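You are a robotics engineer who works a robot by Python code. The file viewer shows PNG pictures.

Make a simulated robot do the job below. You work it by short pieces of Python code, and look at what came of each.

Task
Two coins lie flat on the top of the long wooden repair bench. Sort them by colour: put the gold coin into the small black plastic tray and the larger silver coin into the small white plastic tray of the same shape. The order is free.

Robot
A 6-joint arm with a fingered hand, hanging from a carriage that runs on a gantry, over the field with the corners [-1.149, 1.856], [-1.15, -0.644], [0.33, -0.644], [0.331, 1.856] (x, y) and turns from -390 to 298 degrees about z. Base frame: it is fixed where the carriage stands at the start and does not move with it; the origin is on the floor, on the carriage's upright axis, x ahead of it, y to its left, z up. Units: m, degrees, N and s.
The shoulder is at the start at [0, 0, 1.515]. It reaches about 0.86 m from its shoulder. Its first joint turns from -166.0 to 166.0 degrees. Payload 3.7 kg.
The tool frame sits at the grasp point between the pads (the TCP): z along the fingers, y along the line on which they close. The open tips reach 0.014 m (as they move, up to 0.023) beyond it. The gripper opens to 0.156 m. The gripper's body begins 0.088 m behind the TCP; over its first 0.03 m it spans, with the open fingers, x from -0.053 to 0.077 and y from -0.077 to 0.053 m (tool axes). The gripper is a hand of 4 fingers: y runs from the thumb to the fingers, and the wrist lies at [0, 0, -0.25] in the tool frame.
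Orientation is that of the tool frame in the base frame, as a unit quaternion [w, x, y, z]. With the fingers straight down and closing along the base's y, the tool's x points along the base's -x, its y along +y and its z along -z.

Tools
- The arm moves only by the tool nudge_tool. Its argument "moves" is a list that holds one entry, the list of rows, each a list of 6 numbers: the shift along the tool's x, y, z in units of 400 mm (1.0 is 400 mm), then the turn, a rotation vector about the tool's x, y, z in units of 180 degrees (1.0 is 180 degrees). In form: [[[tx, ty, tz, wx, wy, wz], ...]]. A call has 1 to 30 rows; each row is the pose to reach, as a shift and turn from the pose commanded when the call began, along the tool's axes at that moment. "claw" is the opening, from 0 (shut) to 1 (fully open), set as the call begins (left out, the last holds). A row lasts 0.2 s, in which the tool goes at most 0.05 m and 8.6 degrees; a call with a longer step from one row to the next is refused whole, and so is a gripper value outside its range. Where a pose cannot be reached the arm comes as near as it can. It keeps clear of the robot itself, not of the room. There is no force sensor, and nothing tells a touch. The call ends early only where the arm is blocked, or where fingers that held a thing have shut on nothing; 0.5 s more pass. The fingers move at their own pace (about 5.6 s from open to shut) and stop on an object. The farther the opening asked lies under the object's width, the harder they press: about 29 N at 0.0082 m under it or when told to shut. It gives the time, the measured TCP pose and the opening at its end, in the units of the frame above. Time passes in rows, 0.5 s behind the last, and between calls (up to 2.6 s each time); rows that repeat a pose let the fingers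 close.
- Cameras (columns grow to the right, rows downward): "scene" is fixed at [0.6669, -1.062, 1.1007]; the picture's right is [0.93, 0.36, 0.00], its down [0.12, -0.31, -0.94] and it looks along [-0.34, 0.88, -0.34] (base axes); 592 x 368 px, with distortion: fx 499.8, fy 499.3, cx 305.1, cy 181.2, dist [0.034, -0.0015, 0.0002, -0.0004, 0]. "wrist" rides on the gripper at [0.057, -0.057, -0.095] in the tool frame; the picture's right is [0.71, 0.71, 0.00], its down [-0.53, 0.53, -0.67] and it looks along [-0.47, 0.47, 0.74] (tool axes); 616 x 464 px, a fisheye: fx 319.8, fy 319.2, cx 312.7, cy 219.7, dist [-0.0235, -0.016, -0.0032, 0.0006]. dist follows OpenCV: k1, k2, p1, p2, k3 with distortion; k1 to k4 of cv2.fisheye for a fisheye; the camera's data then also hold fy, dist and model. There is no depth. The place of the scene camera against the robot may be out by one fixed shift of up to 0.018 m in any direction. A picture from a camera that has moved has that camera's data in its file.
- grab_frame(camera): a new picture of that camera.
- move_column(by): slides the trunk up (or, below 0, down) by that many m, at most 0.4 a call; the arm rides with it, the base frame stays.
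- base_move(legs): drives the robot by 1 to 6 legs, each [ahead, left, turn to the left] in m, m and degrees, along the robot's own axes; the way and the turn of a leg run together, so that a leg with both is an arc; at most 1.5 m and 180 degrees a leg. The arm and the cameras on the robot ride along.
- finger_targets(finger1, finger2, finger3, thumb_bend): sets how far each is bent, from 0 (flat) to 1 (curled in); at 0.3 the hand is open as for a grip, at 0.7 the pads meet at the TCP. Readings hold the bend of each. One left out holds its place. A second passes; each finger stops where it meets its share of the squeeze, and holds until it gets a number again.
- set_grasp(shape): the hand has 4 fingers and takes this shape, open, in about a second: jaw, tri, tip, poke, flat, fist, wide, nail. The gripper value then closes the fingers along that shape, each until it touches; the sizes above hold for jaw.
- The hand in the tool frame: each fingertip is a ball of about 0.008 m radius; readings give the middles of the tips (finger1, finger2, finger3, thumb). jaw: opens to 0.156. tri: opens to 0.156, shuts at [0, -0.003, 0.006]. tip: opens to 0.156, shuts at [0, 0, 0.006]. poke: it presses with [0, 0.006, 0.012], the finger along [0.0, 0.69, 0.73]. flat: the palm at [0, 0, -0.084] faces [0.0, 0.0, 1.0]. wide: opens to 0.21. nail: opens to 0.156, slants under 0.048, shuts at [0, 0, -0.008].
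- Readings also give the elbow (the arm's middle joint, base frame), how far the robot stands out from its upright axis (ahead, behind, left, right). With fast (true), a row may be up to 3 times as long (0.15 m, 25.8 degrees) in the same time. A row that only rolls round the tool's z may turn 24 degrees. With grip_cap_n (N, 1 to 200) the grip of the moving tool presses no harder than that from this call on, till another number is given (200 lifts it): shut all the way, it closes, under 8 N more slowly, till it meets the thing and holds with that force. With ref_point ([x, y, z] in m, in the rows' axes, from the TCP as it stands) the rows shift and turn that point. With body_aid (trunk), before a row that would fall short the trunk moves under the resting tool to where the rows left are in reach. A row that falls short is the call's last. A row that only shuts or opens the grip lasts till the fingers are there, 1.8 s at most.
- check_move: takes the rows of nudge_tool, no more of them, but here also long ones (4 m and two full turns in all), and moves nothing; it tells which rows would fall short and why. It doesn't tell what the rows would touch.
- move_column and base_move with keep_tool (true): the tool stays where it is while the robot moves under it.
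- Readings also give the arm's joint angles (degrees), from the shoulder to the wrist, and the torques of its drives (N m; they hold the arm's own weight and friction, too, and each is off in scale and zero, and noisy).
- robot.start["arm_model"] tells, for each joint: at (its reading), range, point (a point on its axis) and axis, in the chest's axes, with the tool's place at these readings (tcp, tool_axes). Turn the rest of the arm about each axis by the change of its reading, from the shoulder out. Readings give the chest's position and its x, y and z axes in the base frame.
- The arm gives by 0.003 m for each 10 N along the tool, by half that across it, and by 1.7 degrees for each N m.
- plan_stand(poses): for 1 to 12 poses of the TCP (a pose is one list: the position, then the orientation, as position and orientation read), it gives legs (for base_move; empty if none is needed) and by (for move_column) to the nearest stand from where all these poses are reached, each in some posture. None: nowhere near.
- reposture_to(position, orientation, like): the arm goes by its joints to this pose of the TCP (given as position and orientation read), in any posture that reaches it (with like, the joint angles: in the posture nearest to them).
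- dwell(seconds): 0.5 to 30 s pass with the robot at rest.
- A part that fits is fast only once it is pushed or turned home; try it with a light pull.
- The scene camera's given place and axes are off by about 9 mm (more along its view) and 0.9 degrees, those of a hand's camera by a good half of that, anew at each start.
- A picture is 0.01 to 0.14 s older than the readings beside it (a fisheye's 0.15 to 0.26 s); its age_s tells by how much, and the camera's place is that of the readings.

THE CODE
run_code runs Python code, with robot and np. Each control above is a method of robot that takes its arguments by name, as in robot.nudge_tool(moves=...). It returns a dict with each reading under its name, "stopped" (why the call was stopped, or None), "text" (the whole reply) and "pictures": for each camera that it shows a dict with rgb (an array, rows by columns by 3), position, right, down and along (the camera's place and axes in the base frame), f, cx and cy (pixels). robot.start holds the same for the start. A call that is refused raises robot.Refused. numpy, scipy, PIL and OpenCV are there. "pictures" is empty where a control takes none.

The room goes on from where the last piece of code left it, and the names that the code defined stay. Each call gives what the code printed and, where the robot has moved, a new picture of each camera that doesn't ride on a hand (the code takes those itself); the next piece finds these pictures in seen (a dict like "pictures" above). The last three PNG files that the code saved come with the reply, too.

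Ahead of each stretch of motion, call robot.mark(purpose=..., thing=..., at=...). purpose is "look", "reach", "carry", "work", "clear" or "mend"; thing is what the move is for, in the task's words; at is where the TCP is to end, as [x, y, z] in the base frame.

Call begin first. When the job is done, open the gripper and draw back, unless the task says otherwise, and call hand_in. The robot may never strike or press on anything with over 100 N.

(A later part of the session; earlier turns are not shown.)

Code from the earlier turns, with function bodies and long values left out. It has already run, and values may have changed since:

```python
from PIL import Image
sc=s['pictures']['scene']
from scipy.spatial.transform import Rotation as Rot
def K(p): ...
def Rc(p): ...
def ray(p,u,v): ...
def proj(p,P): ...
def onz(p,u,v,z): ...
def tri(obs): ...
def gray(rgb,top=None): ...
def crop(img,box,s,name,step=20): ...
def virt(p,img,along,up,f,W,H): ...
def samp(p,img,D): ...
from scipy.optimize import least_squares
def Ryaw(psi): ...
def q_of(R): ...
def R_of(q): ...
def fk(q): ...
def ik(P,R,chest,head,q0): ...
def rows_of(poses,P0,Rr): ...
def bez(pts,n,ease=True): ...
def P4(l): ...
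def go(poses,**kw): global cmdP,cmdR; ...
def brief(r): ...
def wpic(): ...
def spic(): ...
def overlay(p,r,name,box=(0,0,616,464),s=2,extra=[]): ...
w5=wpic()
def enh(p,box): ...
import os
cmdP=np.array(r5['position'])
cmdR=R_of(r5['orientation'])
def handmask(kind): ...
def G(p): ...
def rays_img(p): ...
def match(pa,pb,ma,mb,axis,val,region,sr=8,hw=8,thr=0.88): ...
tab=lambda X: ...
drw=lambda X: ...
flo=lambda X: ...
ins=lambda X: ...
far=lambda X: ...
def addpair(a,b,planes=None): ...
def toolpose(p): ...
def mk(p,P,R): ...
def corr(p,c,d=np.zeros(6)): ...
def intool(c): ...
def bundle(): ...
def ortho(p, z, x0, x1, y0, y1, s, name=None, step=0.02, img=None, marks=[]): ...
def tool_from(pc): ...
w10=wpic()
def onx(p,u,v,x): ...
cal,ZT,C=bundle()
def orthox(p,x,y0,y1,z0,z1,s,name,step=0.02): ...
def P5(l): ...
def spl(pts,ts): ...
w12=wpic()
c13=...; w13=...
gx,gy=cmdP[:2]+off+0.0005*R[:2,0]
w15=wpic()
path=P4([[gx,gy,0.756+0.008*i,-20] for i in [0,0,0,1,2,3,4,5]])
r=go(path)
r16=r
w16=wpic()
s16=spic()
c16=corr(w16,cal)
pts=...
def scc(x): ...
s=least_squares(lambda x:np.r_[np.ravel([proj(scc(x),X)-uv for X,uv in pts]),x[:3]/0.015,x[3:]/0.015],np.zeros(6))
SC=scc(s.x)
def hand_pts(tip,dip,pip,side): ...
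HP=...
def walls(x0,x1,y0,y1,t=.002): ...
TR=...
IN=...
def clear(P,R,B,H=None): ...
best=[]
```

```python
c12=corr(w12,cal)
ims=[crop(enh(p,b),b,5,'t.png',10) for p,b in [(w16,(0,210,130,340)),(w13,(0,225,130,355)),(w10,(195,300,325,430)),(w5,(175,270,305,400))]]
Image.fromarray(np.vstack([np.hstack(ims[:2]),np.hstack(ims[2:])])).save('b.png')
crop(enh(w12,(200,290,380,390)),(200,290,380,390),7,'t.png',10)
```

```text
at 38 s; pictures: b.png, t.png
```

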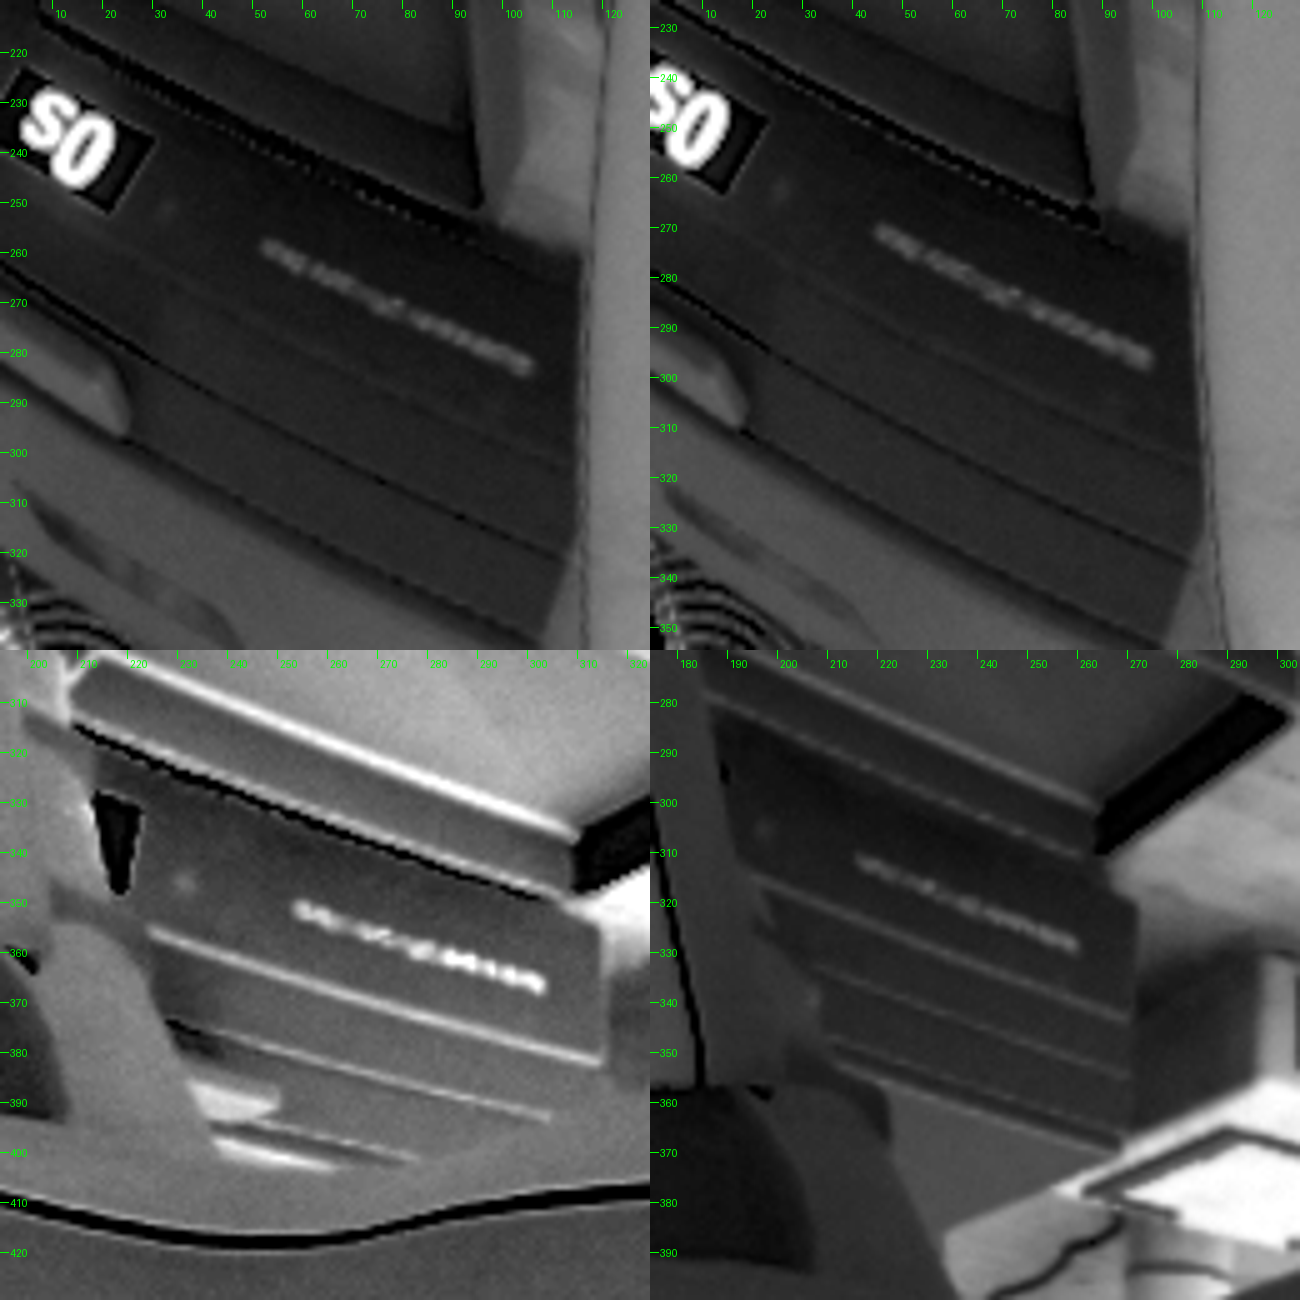

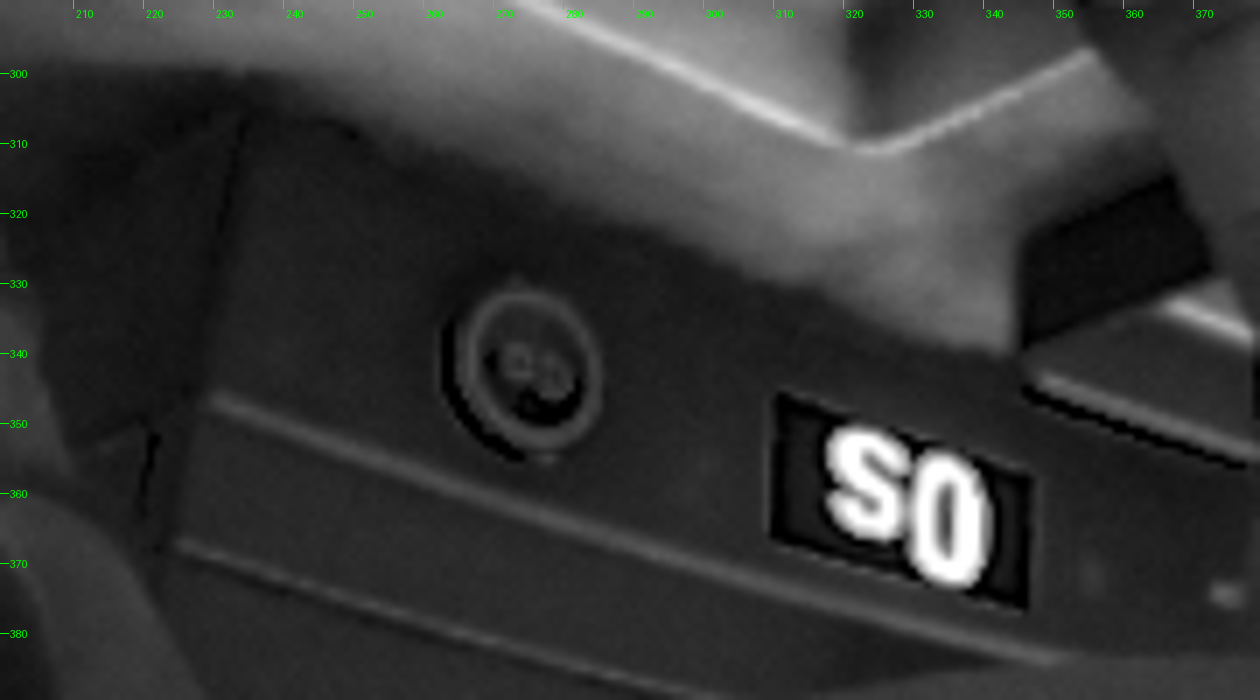

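```python
print('disp',tri([(c16,30.3,237),(c13,23,248),(C['10'],223,331.5),(c12,347,357.5)]))
print('text',tri([(c16,53,258.5),(c13,46,271),(C['10'],254.5,351),(c12,374.5,374.3),(C['5'],217,311.5)]))
print('text2',tri([(c16,105,283),(c13,98.5,296.5),(C['10'],302.5,366.5),(C['5'],259,328.5)]))
print('tab front',tri([(c16,21.5,282.5),(c13,15,299.5),(C['10'],250.5,388)]))
print('tab back',tri([(c16,24.5,296.5),(c13,18,309.5),(C['10'],243.5,393.5)]))
print('tray corner',tri([(c16,97,253),(c13,89.5,266),(C['10'],308,349),(C['5'],263,311)]))
print('tray corner2',tri([(c12,345,341),(C['10'],207,312),(C['6'],203,324)]))
```

```text
disp (array([ 0.6769, -0.4168,  0.7728]), [array([-0. ,  0.6]), array([-0.2,  0.8]), array([-0.3, -0.7]), array([ 0.7, -0.6])])
text (array([ 0.6768, -0.3833,  0.7812]), [array([-0. ,  0.5]), array([-0.4,  0.3]), array([0.5, 0.1]), array([-0.2, -0.7]), array([ 0. , -0.1])])
text2 (array([ 0.6771, -0.3302,  0.7814]), [array([0. , 0.3]), array([-0.3,  0.2]), array([-0.2, -0.4]), array([0.3, 0. ])])
tab front (array([ 0.6631, -0.3911,  0.821 ]), [array([0.2, 2. ]), array([-0.6, -1. ]), array([ 0.3, -1. ])])
tab back (array([ 0.6752, -0.3909,  0.8242]), [array([ 0. , -0.1]), array([-0.1,  0.5]), array([ 0.1, -0.3])])
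tray corner (array([ 0.6555, -0.3397,  0.7717]), [array([0.1, 0.3]), array([-0.3,  0.6]), array([ 0.5, -0.8]), array([-0.3,  0.1])])
tray corner2 (array([ 0.6562, -0.4416,  0.7731]), [array([-0.4,  1.6]), array([-1. , -0.2]), array([ 1.3, -1.3])])
at 38 s; pictures: none, as the robot has not moved
```

```python
Image.fromarray(np.hstack([ortho(c,0.773,0.55,0.69,-0.47,-0.31,4000,step=0.01) for c in (c16,C['10'])])).save('a.png')
TR=[(*w,0.75,0.774) for w in walls(.580,.655,-.445,-.338)+walls(.556,.631,-.595,-.486)]+[(.558,.626,-.282,-.11,.75,.762),(.495,1,-1,1,.7,.758)]
IN=[(.676,.9,-.522,-.307,.75,.827),(.660,.69,-.442,-.388,.816,.827),(.671,.69,-.498,-.478,.77,.791),(.678,.8,-.27,-.15,.75,.8),(.662,.69,-.26,-.24,.77,.785),(.678,.9,-.75,-.574,.75,.868)]
HP=np.vstack([hand_pts(.0176,.037,.055,(.094,.003)),hand_pts(.0215,.041,.058,(.115,-.011))])
best=[]
for tilt in (0,4,8,12):
 for psi in range(-86,-58,2):
  R=P5([[0,0,0,psi,0]])[0][1]; R=R@Rot.from_euler('x',-tilt,degrees=True).as_matrix()
  for x in np.arange(.600,.622,.002):
   for y in np.arange(-.41,-.365,.005):
      if clear(np.array([x,y,.777]),R,IN)<0.007: continue
      for z in np.arange(.770,.782,.001):
        P=np.array([x,y,z])
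        if clear(P,R,TR)>0.002:
            best.append((round(z,3),-round(clear(P,R,IN),4),round(x,3),round(y,3),psi,tilt,R[0,2])); break
print(np.array(sorted(best)[:20]))
```

```text
[[  0.777   -0.0125   0.6     -0.385  -66.       0.       0.    ]
 [  0.777   -0.0125   0.6     -0.38   -66.       0.       0.    ]
 [  0.777   -0.0125   0.6     -0.375  -66.       0.       0.    ]
 [  0.777   -0.0121   0.6     -0.39   -66.       0.       0.    ]
 [  0.777   -0.0117   0.6     -0.385  -68.       0.       0.    ]
 [  0.777   -0.0117   0.6     -0.38   -68.       0.       0.    ]
 [  0.777   -0.0117   0.6     -0.375  -68.       0.       0.    ]
 [  0.777   -0.0117   0.6     -0.37   -68.       0.       0.    ]
 [  0.777   -0.0116   0.6     -0.39   -64.       0.       0.    ]
 [  0.777   -0.0116   0.6     -0.385  -64.       0.       0.    ]
 [  0.777   -0.0116   0.6     -0.38   -64.       0.       0.    ]
 [  0.777   -0.0116   0.6     -0.375  -64.       0.       0.    ]
 [  0.777   -0.011    0.6     -0.385  -70.       0.       0.    ]
 [  0.777   -0.011    0.6     -0.38   -70.       0.       0.    ]
 [  0.777   -0.011    0.6     -0.375  -70.       0.       0.    ]
 [  0.777   -0.011    0.6     -0.37   -70.       0.       0.    ]
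 [  0.777   -0.0105   0.602   -0.39   -66.       0.       0.    ]
 [  0.777   -0.0105   0.602   -0.385  -66.       0.       0.    ]
 [  0.777   -0.0105   0.602   -0.38   -66.       0.       0.    ]
 [  0.777   -0.0105   0.602   -0.375  -66.       0.       0.    ]]
at 38 s; pictures: a.png
```

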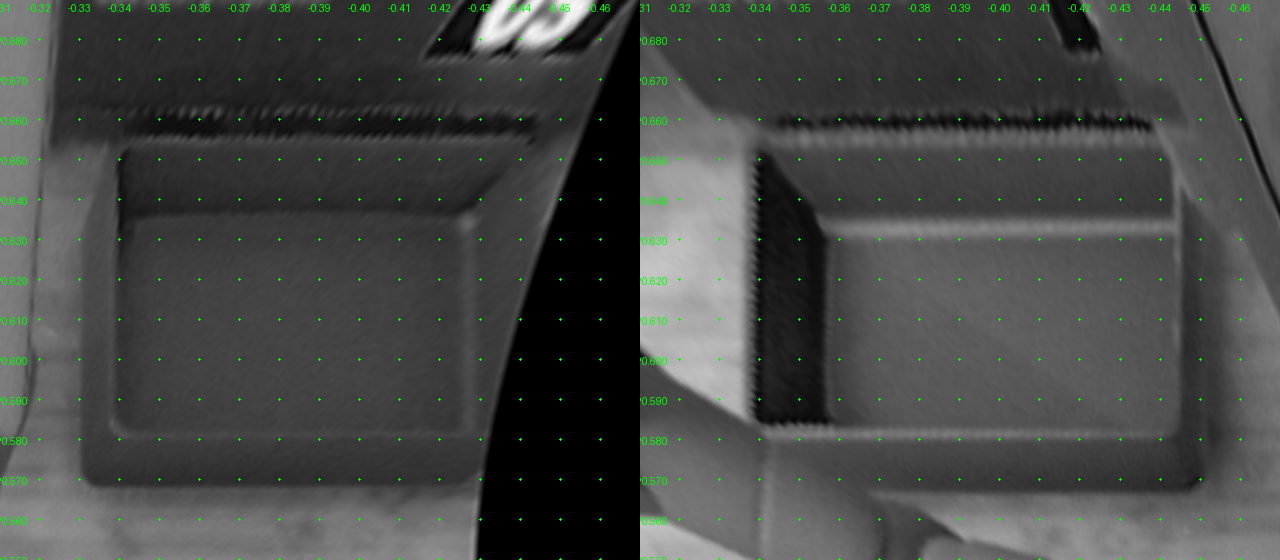

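```python
robot.mark(purpose='carry',thing='gold coin',at=[0.605,-0.388,0.7765])
l=spl([[gx,gy,0.796,-20],[0.538,-0.245,0.801,-27],[0.562,-0.325,0.802,-50],[0.596,-0.381,0.798,-64.5],[0.605,-0.388,0.789,-66],[0.605,-0.388,0.7765,-66]],[0,2,6,10,12,15])
path=P4(l); HH=hand_pts(.0176,.037,.055,(.094,.003))
cl=[(clear(P,R,TR,HH),clear(P,R,IN,HH)) for P,R in path];print(np.array(cl).T)
t=robot.check_move(moves=[rows_of(path,cmdP,cmdR)])['text'];print(t)
if t.startswith('every row') and np.min(cl)>0.001:
    r=go(path); brief(r); r17=r
    w17=wpic(); s17=spic(); c17=corr(w17,cal)
    overlay(c17,r17,'b.png')
    crop(s17['rgb'],(360,180,510,300),8,'c.png')
    ortho(c17,0.773,0.55,0.69,-0.47,-0.31,5000,'a.png',step=0.01)
```

```text
[[0.0252 0.0274 0.0266 0.0158 0.0311 0.0305 0.0257 0.0152 0.016  0.0206
  0.0156 0.012  0.0099 0.0071 0.0036]
 [0.0334 0.0415 0.0456 0.0456 0.036  0.0322 0.0299 0.0261 0.0227 0.0215
  0.016  0.0111 0.0103 0.0103 0.0103]]
every row is in reach
fingertips at the last pose, as now bent (base frame): [[0.567, -0.303, 0.773], [0.62, -0.382, 0.785], [0.643, -0.475, 0.773], [0.588, -0.396, 0.784]]
t 42.0 | stopped None | position [0.605, -0.3891, 0.7771] | orientation [0.0, 0.545, 0.839, -0.001] | width 0.0203 | bend [0.23, 0.71, 0.23, 0.58] | fingertips [[0.0938, 0.0002, 0.0029], [-0.0006, 0.0169, -0.0096], [-0.0945, 0.0002, 0.0033], [0.0009, -0.0183, -0.0081]] | joint angles [3.1, 15.1, 0.0, 48.9, 0.3, -64.0, -27.4] | joint torques [1.57, 9.63, -0.25, 5.63, 0.21, 0.17, 0.11] | chest position [0.2596, -0.3705, 1.4922] |
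at 42 s; pictures: scene, b.png, c.png, a.png
```

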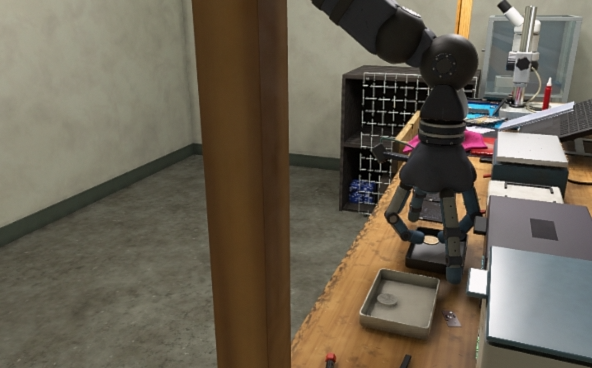

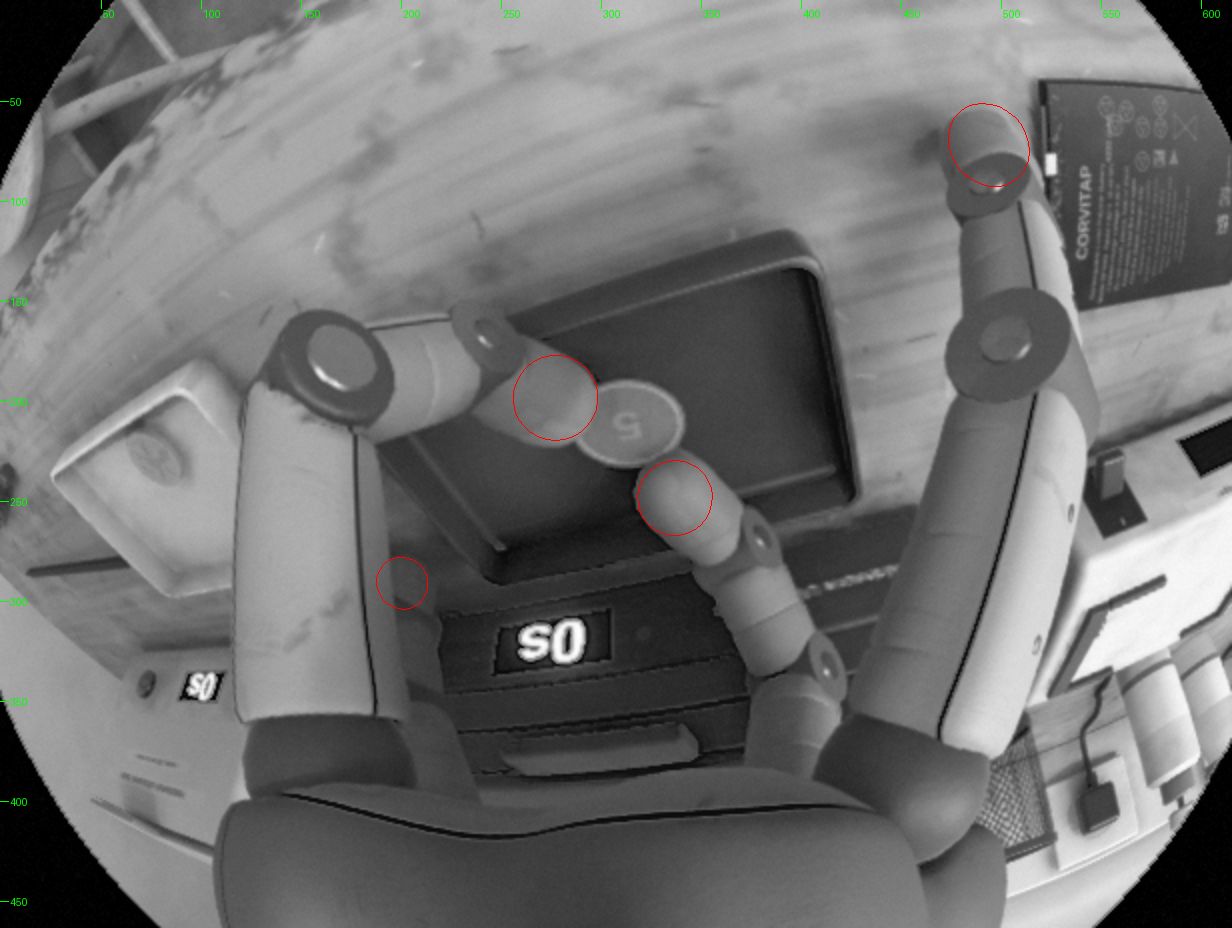

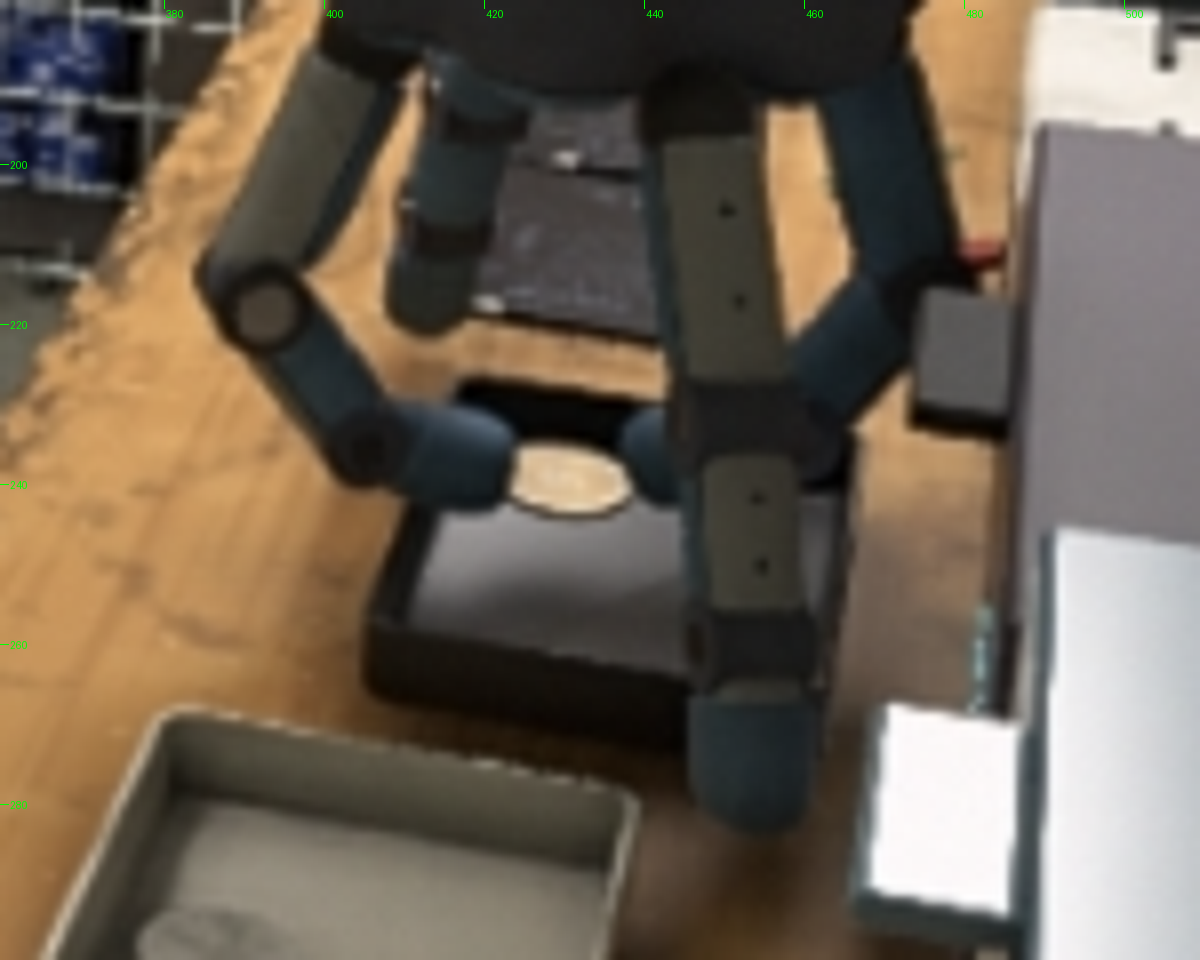

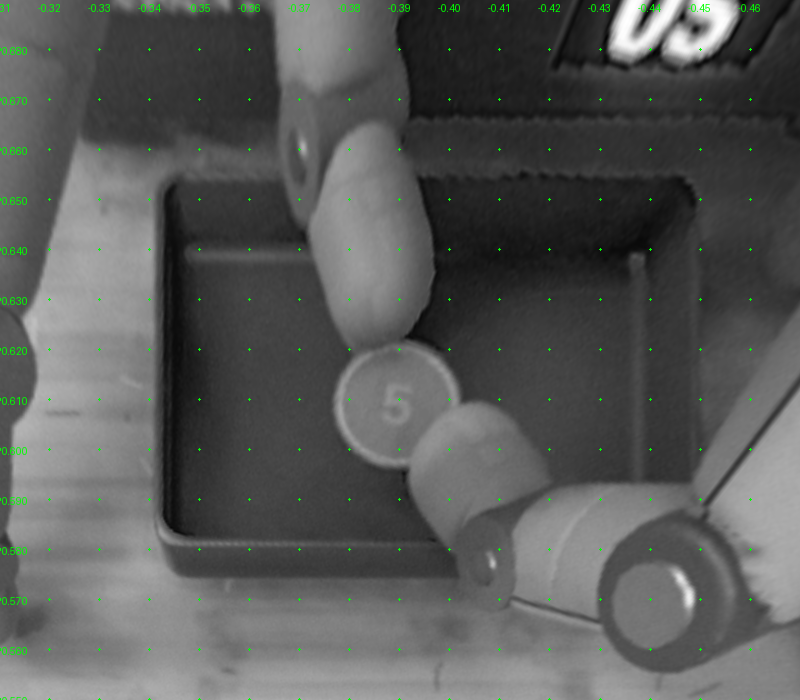

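```python
robot.mark(purpose='clear',thing='gold coin',at=[0.605,-0.388,0.7765])
r=go([(cmdP,cmdR)],claw=0.195); brief(r); r18=r
w18=wpic(); s18=spic()
overlay(corr(w18,cal),r18,'b.png')
crop(s18['rgb'],(360,180,510,300),8,'c.png')
```

```text
t 43.3 | stopped None | position [0.6052, -0.3891, 0.7773] | orientation [0.0, 0.545, 0.839, -0.001] | width 0.0296 | bend [0.06, 0.68, 0.07, 0.56] | fingertips [[0.1126, -0.0003, -0.0101], [0.0, 0.0231, -0.0082], [-0.114, 0.0003, -0.0091], [-0.0002, -0.0232, -0.0078]] | joint angles [3.1, 15.1, 0.0, 49.0, 0.3, -64.1, -27.4] | joint torques [1.57, 9.0, -0.41, 6.18, 0.18, 0.1, 0.15] | chest position [0.2596, -0.3705, 1.4922] |
at 43 s; pictures: scene, b.png, c.png
```

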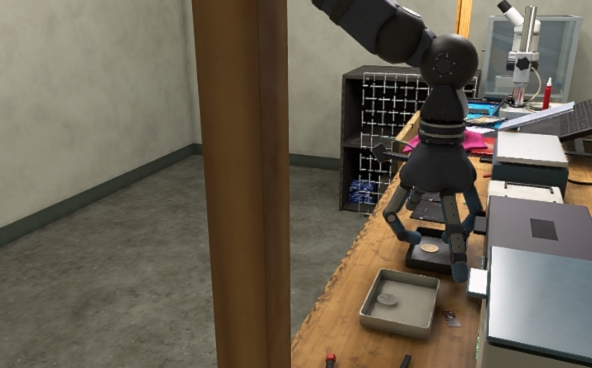

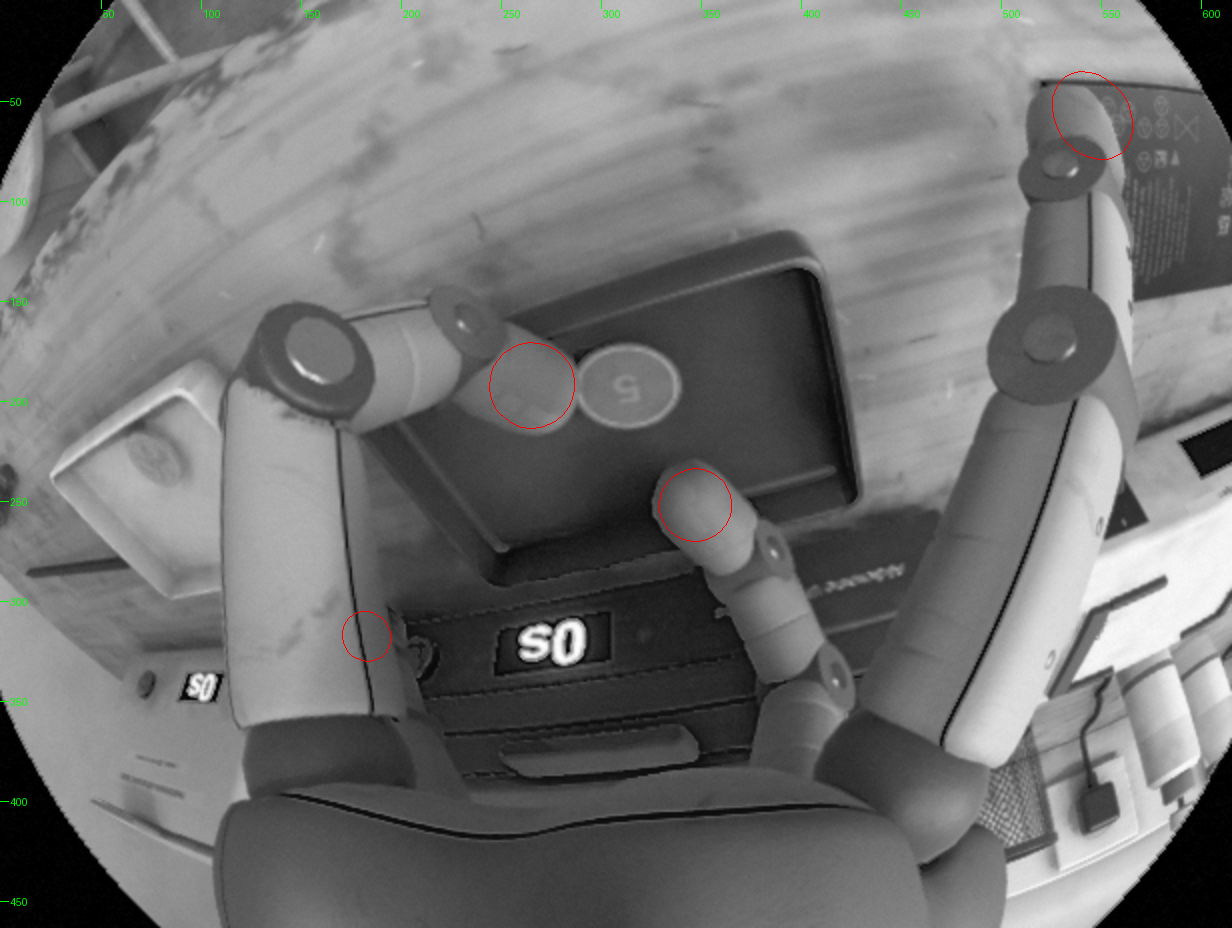

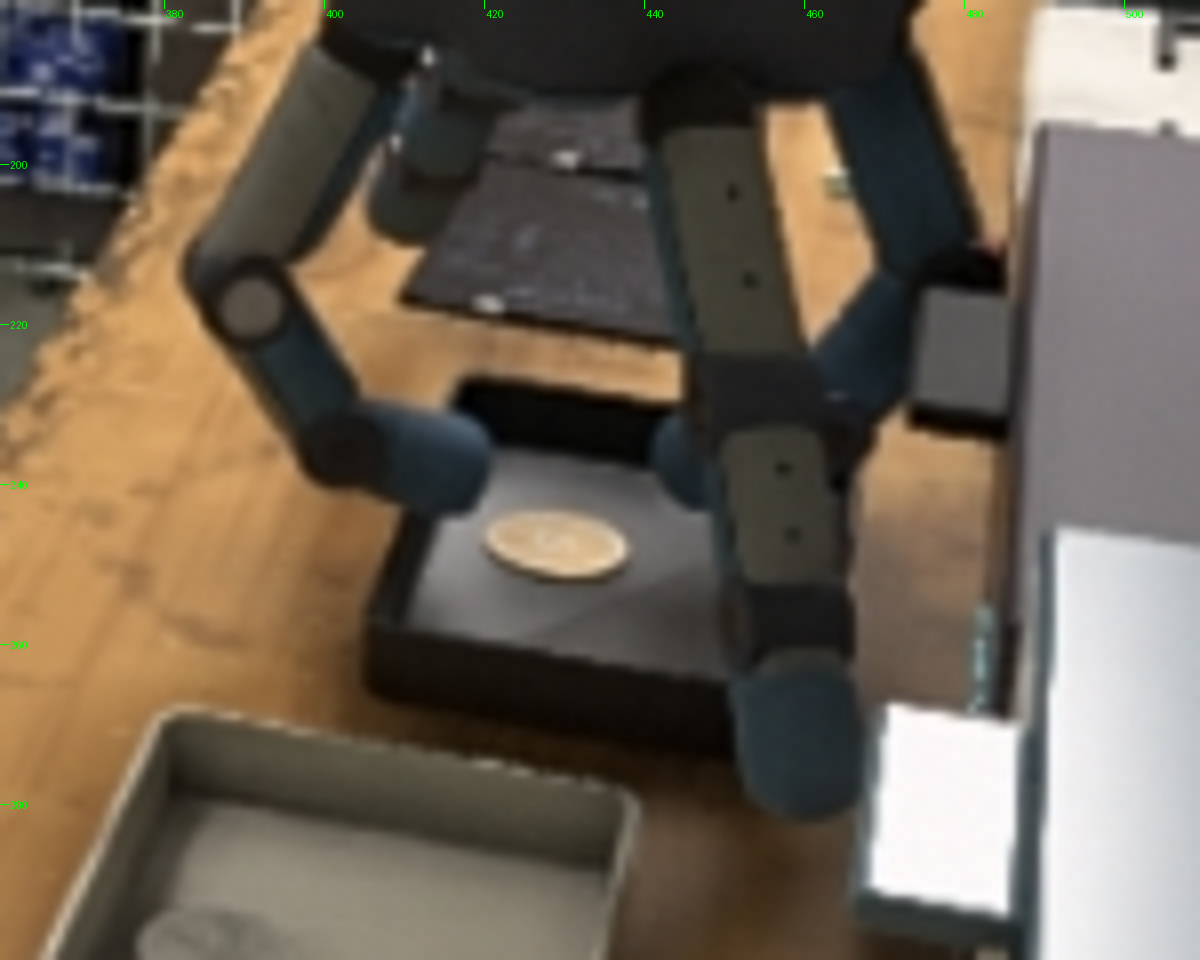

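```python
robot.mark(purpose='clear',thing='gold coin',at=[0.43,-0.39,0.855])
l=spl([[0.605,-0.388,0.7765,-66],[0.595,-0.388,0.802,-66],[0.55,-0.388,0.828,-66],[0.46,-0.39,0.85,-66],[0.43,-0.39,0.855,-66]],[0,2,5,10,13])
path=P4(l)
t=robot.check_move(moves=[rows_of(path,cmdP,cmdR)])['text'];print(t)
if t.startswith('every row'):
    r=go(path,claw=1); brief(r)
    s19=spic(); w19=wpic()
    a=crop(sc['rgb'],(320,140,520,368),4,'t.png');b=crop(s19['rgb'],(320,140,520,368),4,'t.png');os.remove('t.png')
    Image.fromarray(np.hstack([a,b])).save('c.png'); crop(gray(w19['rgb']),(0,0,616,464),2,'a.png',50)
```

```text
every row is in reach
fingertips at the last pose, as now bent (base frame): [[0.384, -0.288, 0.865], [0.451, -0.382, 0.863], [0.476, -0.494, 0.865], [0.409, -0.4, 0.863]]
t 46.2 | stopped None | position [0.4305, -0.3899, 0.8541] | orientation [0.001, 0.545, 0.839, -0.001] | width 0.1557 | bend [0.0, 0.3, 0.02, 0.3] | fingertips [[0.1143, -0.0005, -0.0113], [-0.0005, 0.086, 0.0064], [-0.1142, 0.0002, -0.0109], [0.0004, -0.0855, 0.0061]] | joint angles [6.3, -21.2, 0.0, 106.0, 1.2, -84.7, -31.5] | joint torques [2.13, -0.15, -0.31, 6.67, 0.28, 0.15, 0.1] | chest position [0.2595, -0.3705, 1.4922] |
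at 46 s; pictures: scene, c.png, a.png
```

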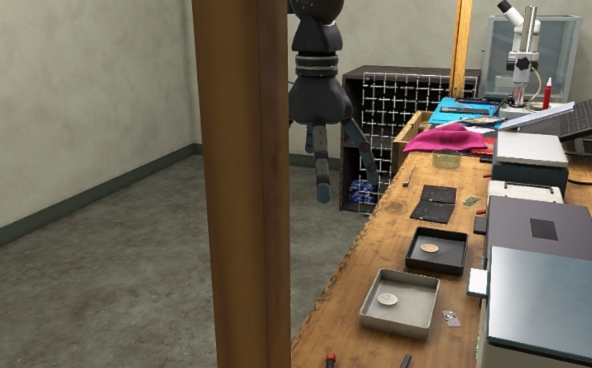

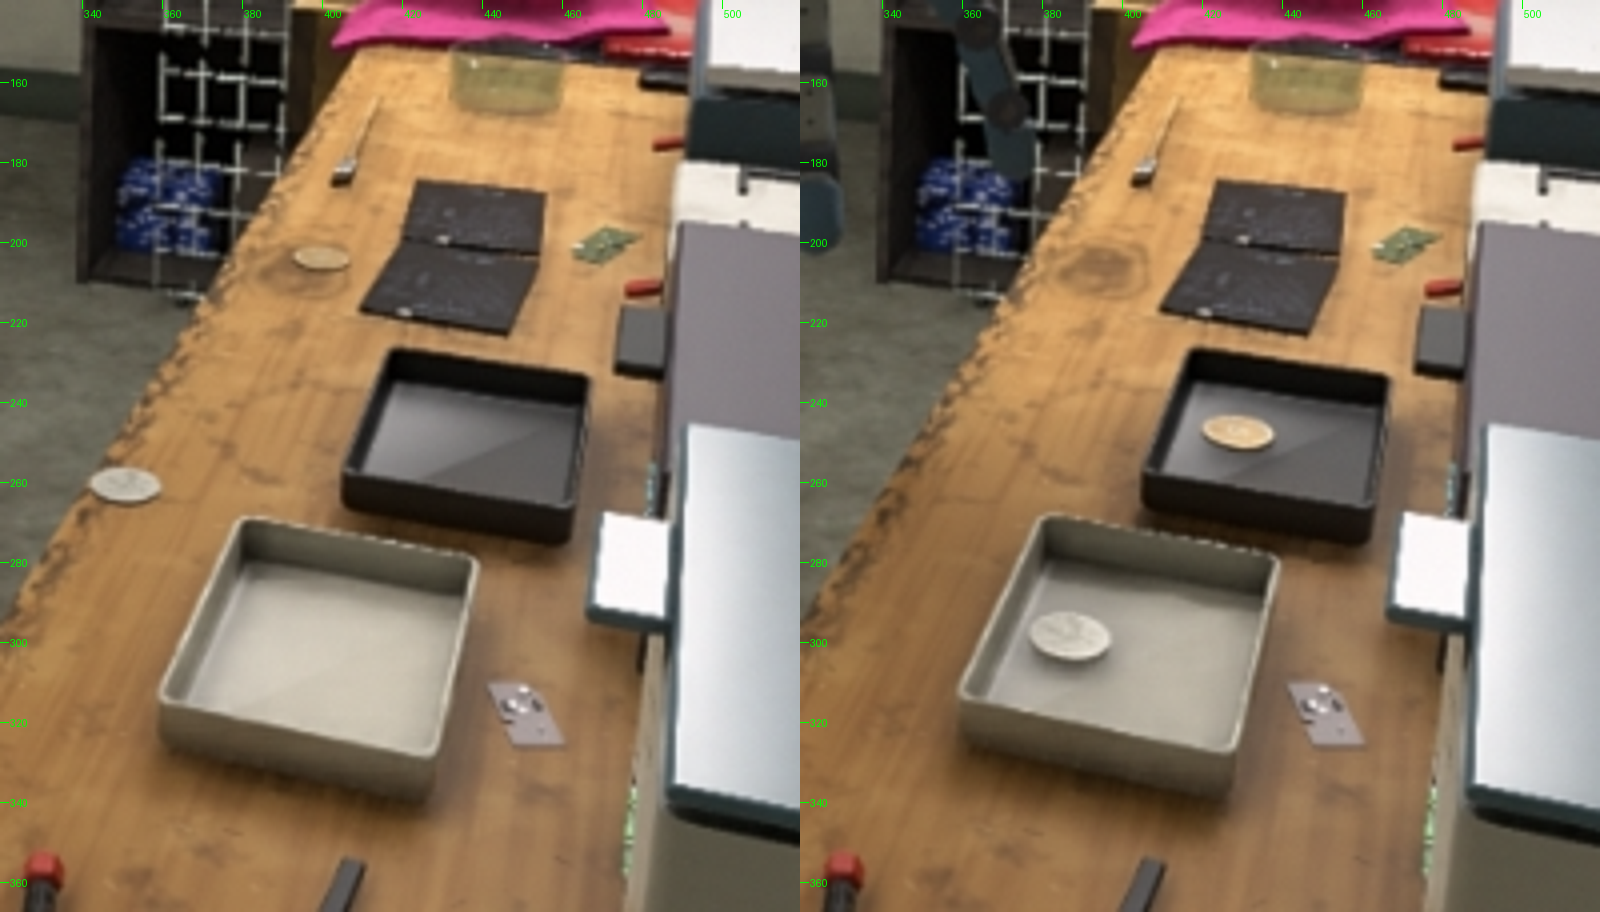

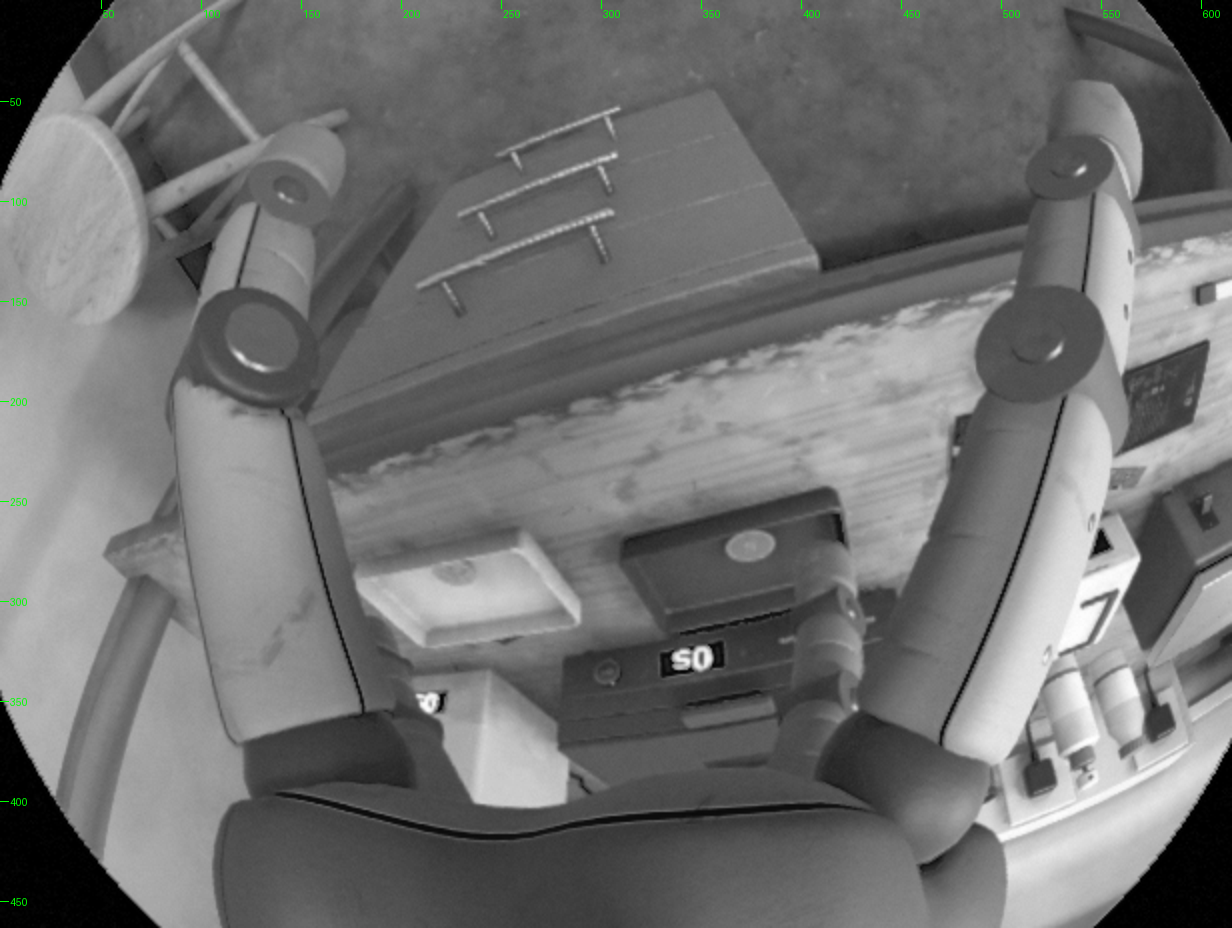

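Request:
hand_in()

```text
Handed in.
```

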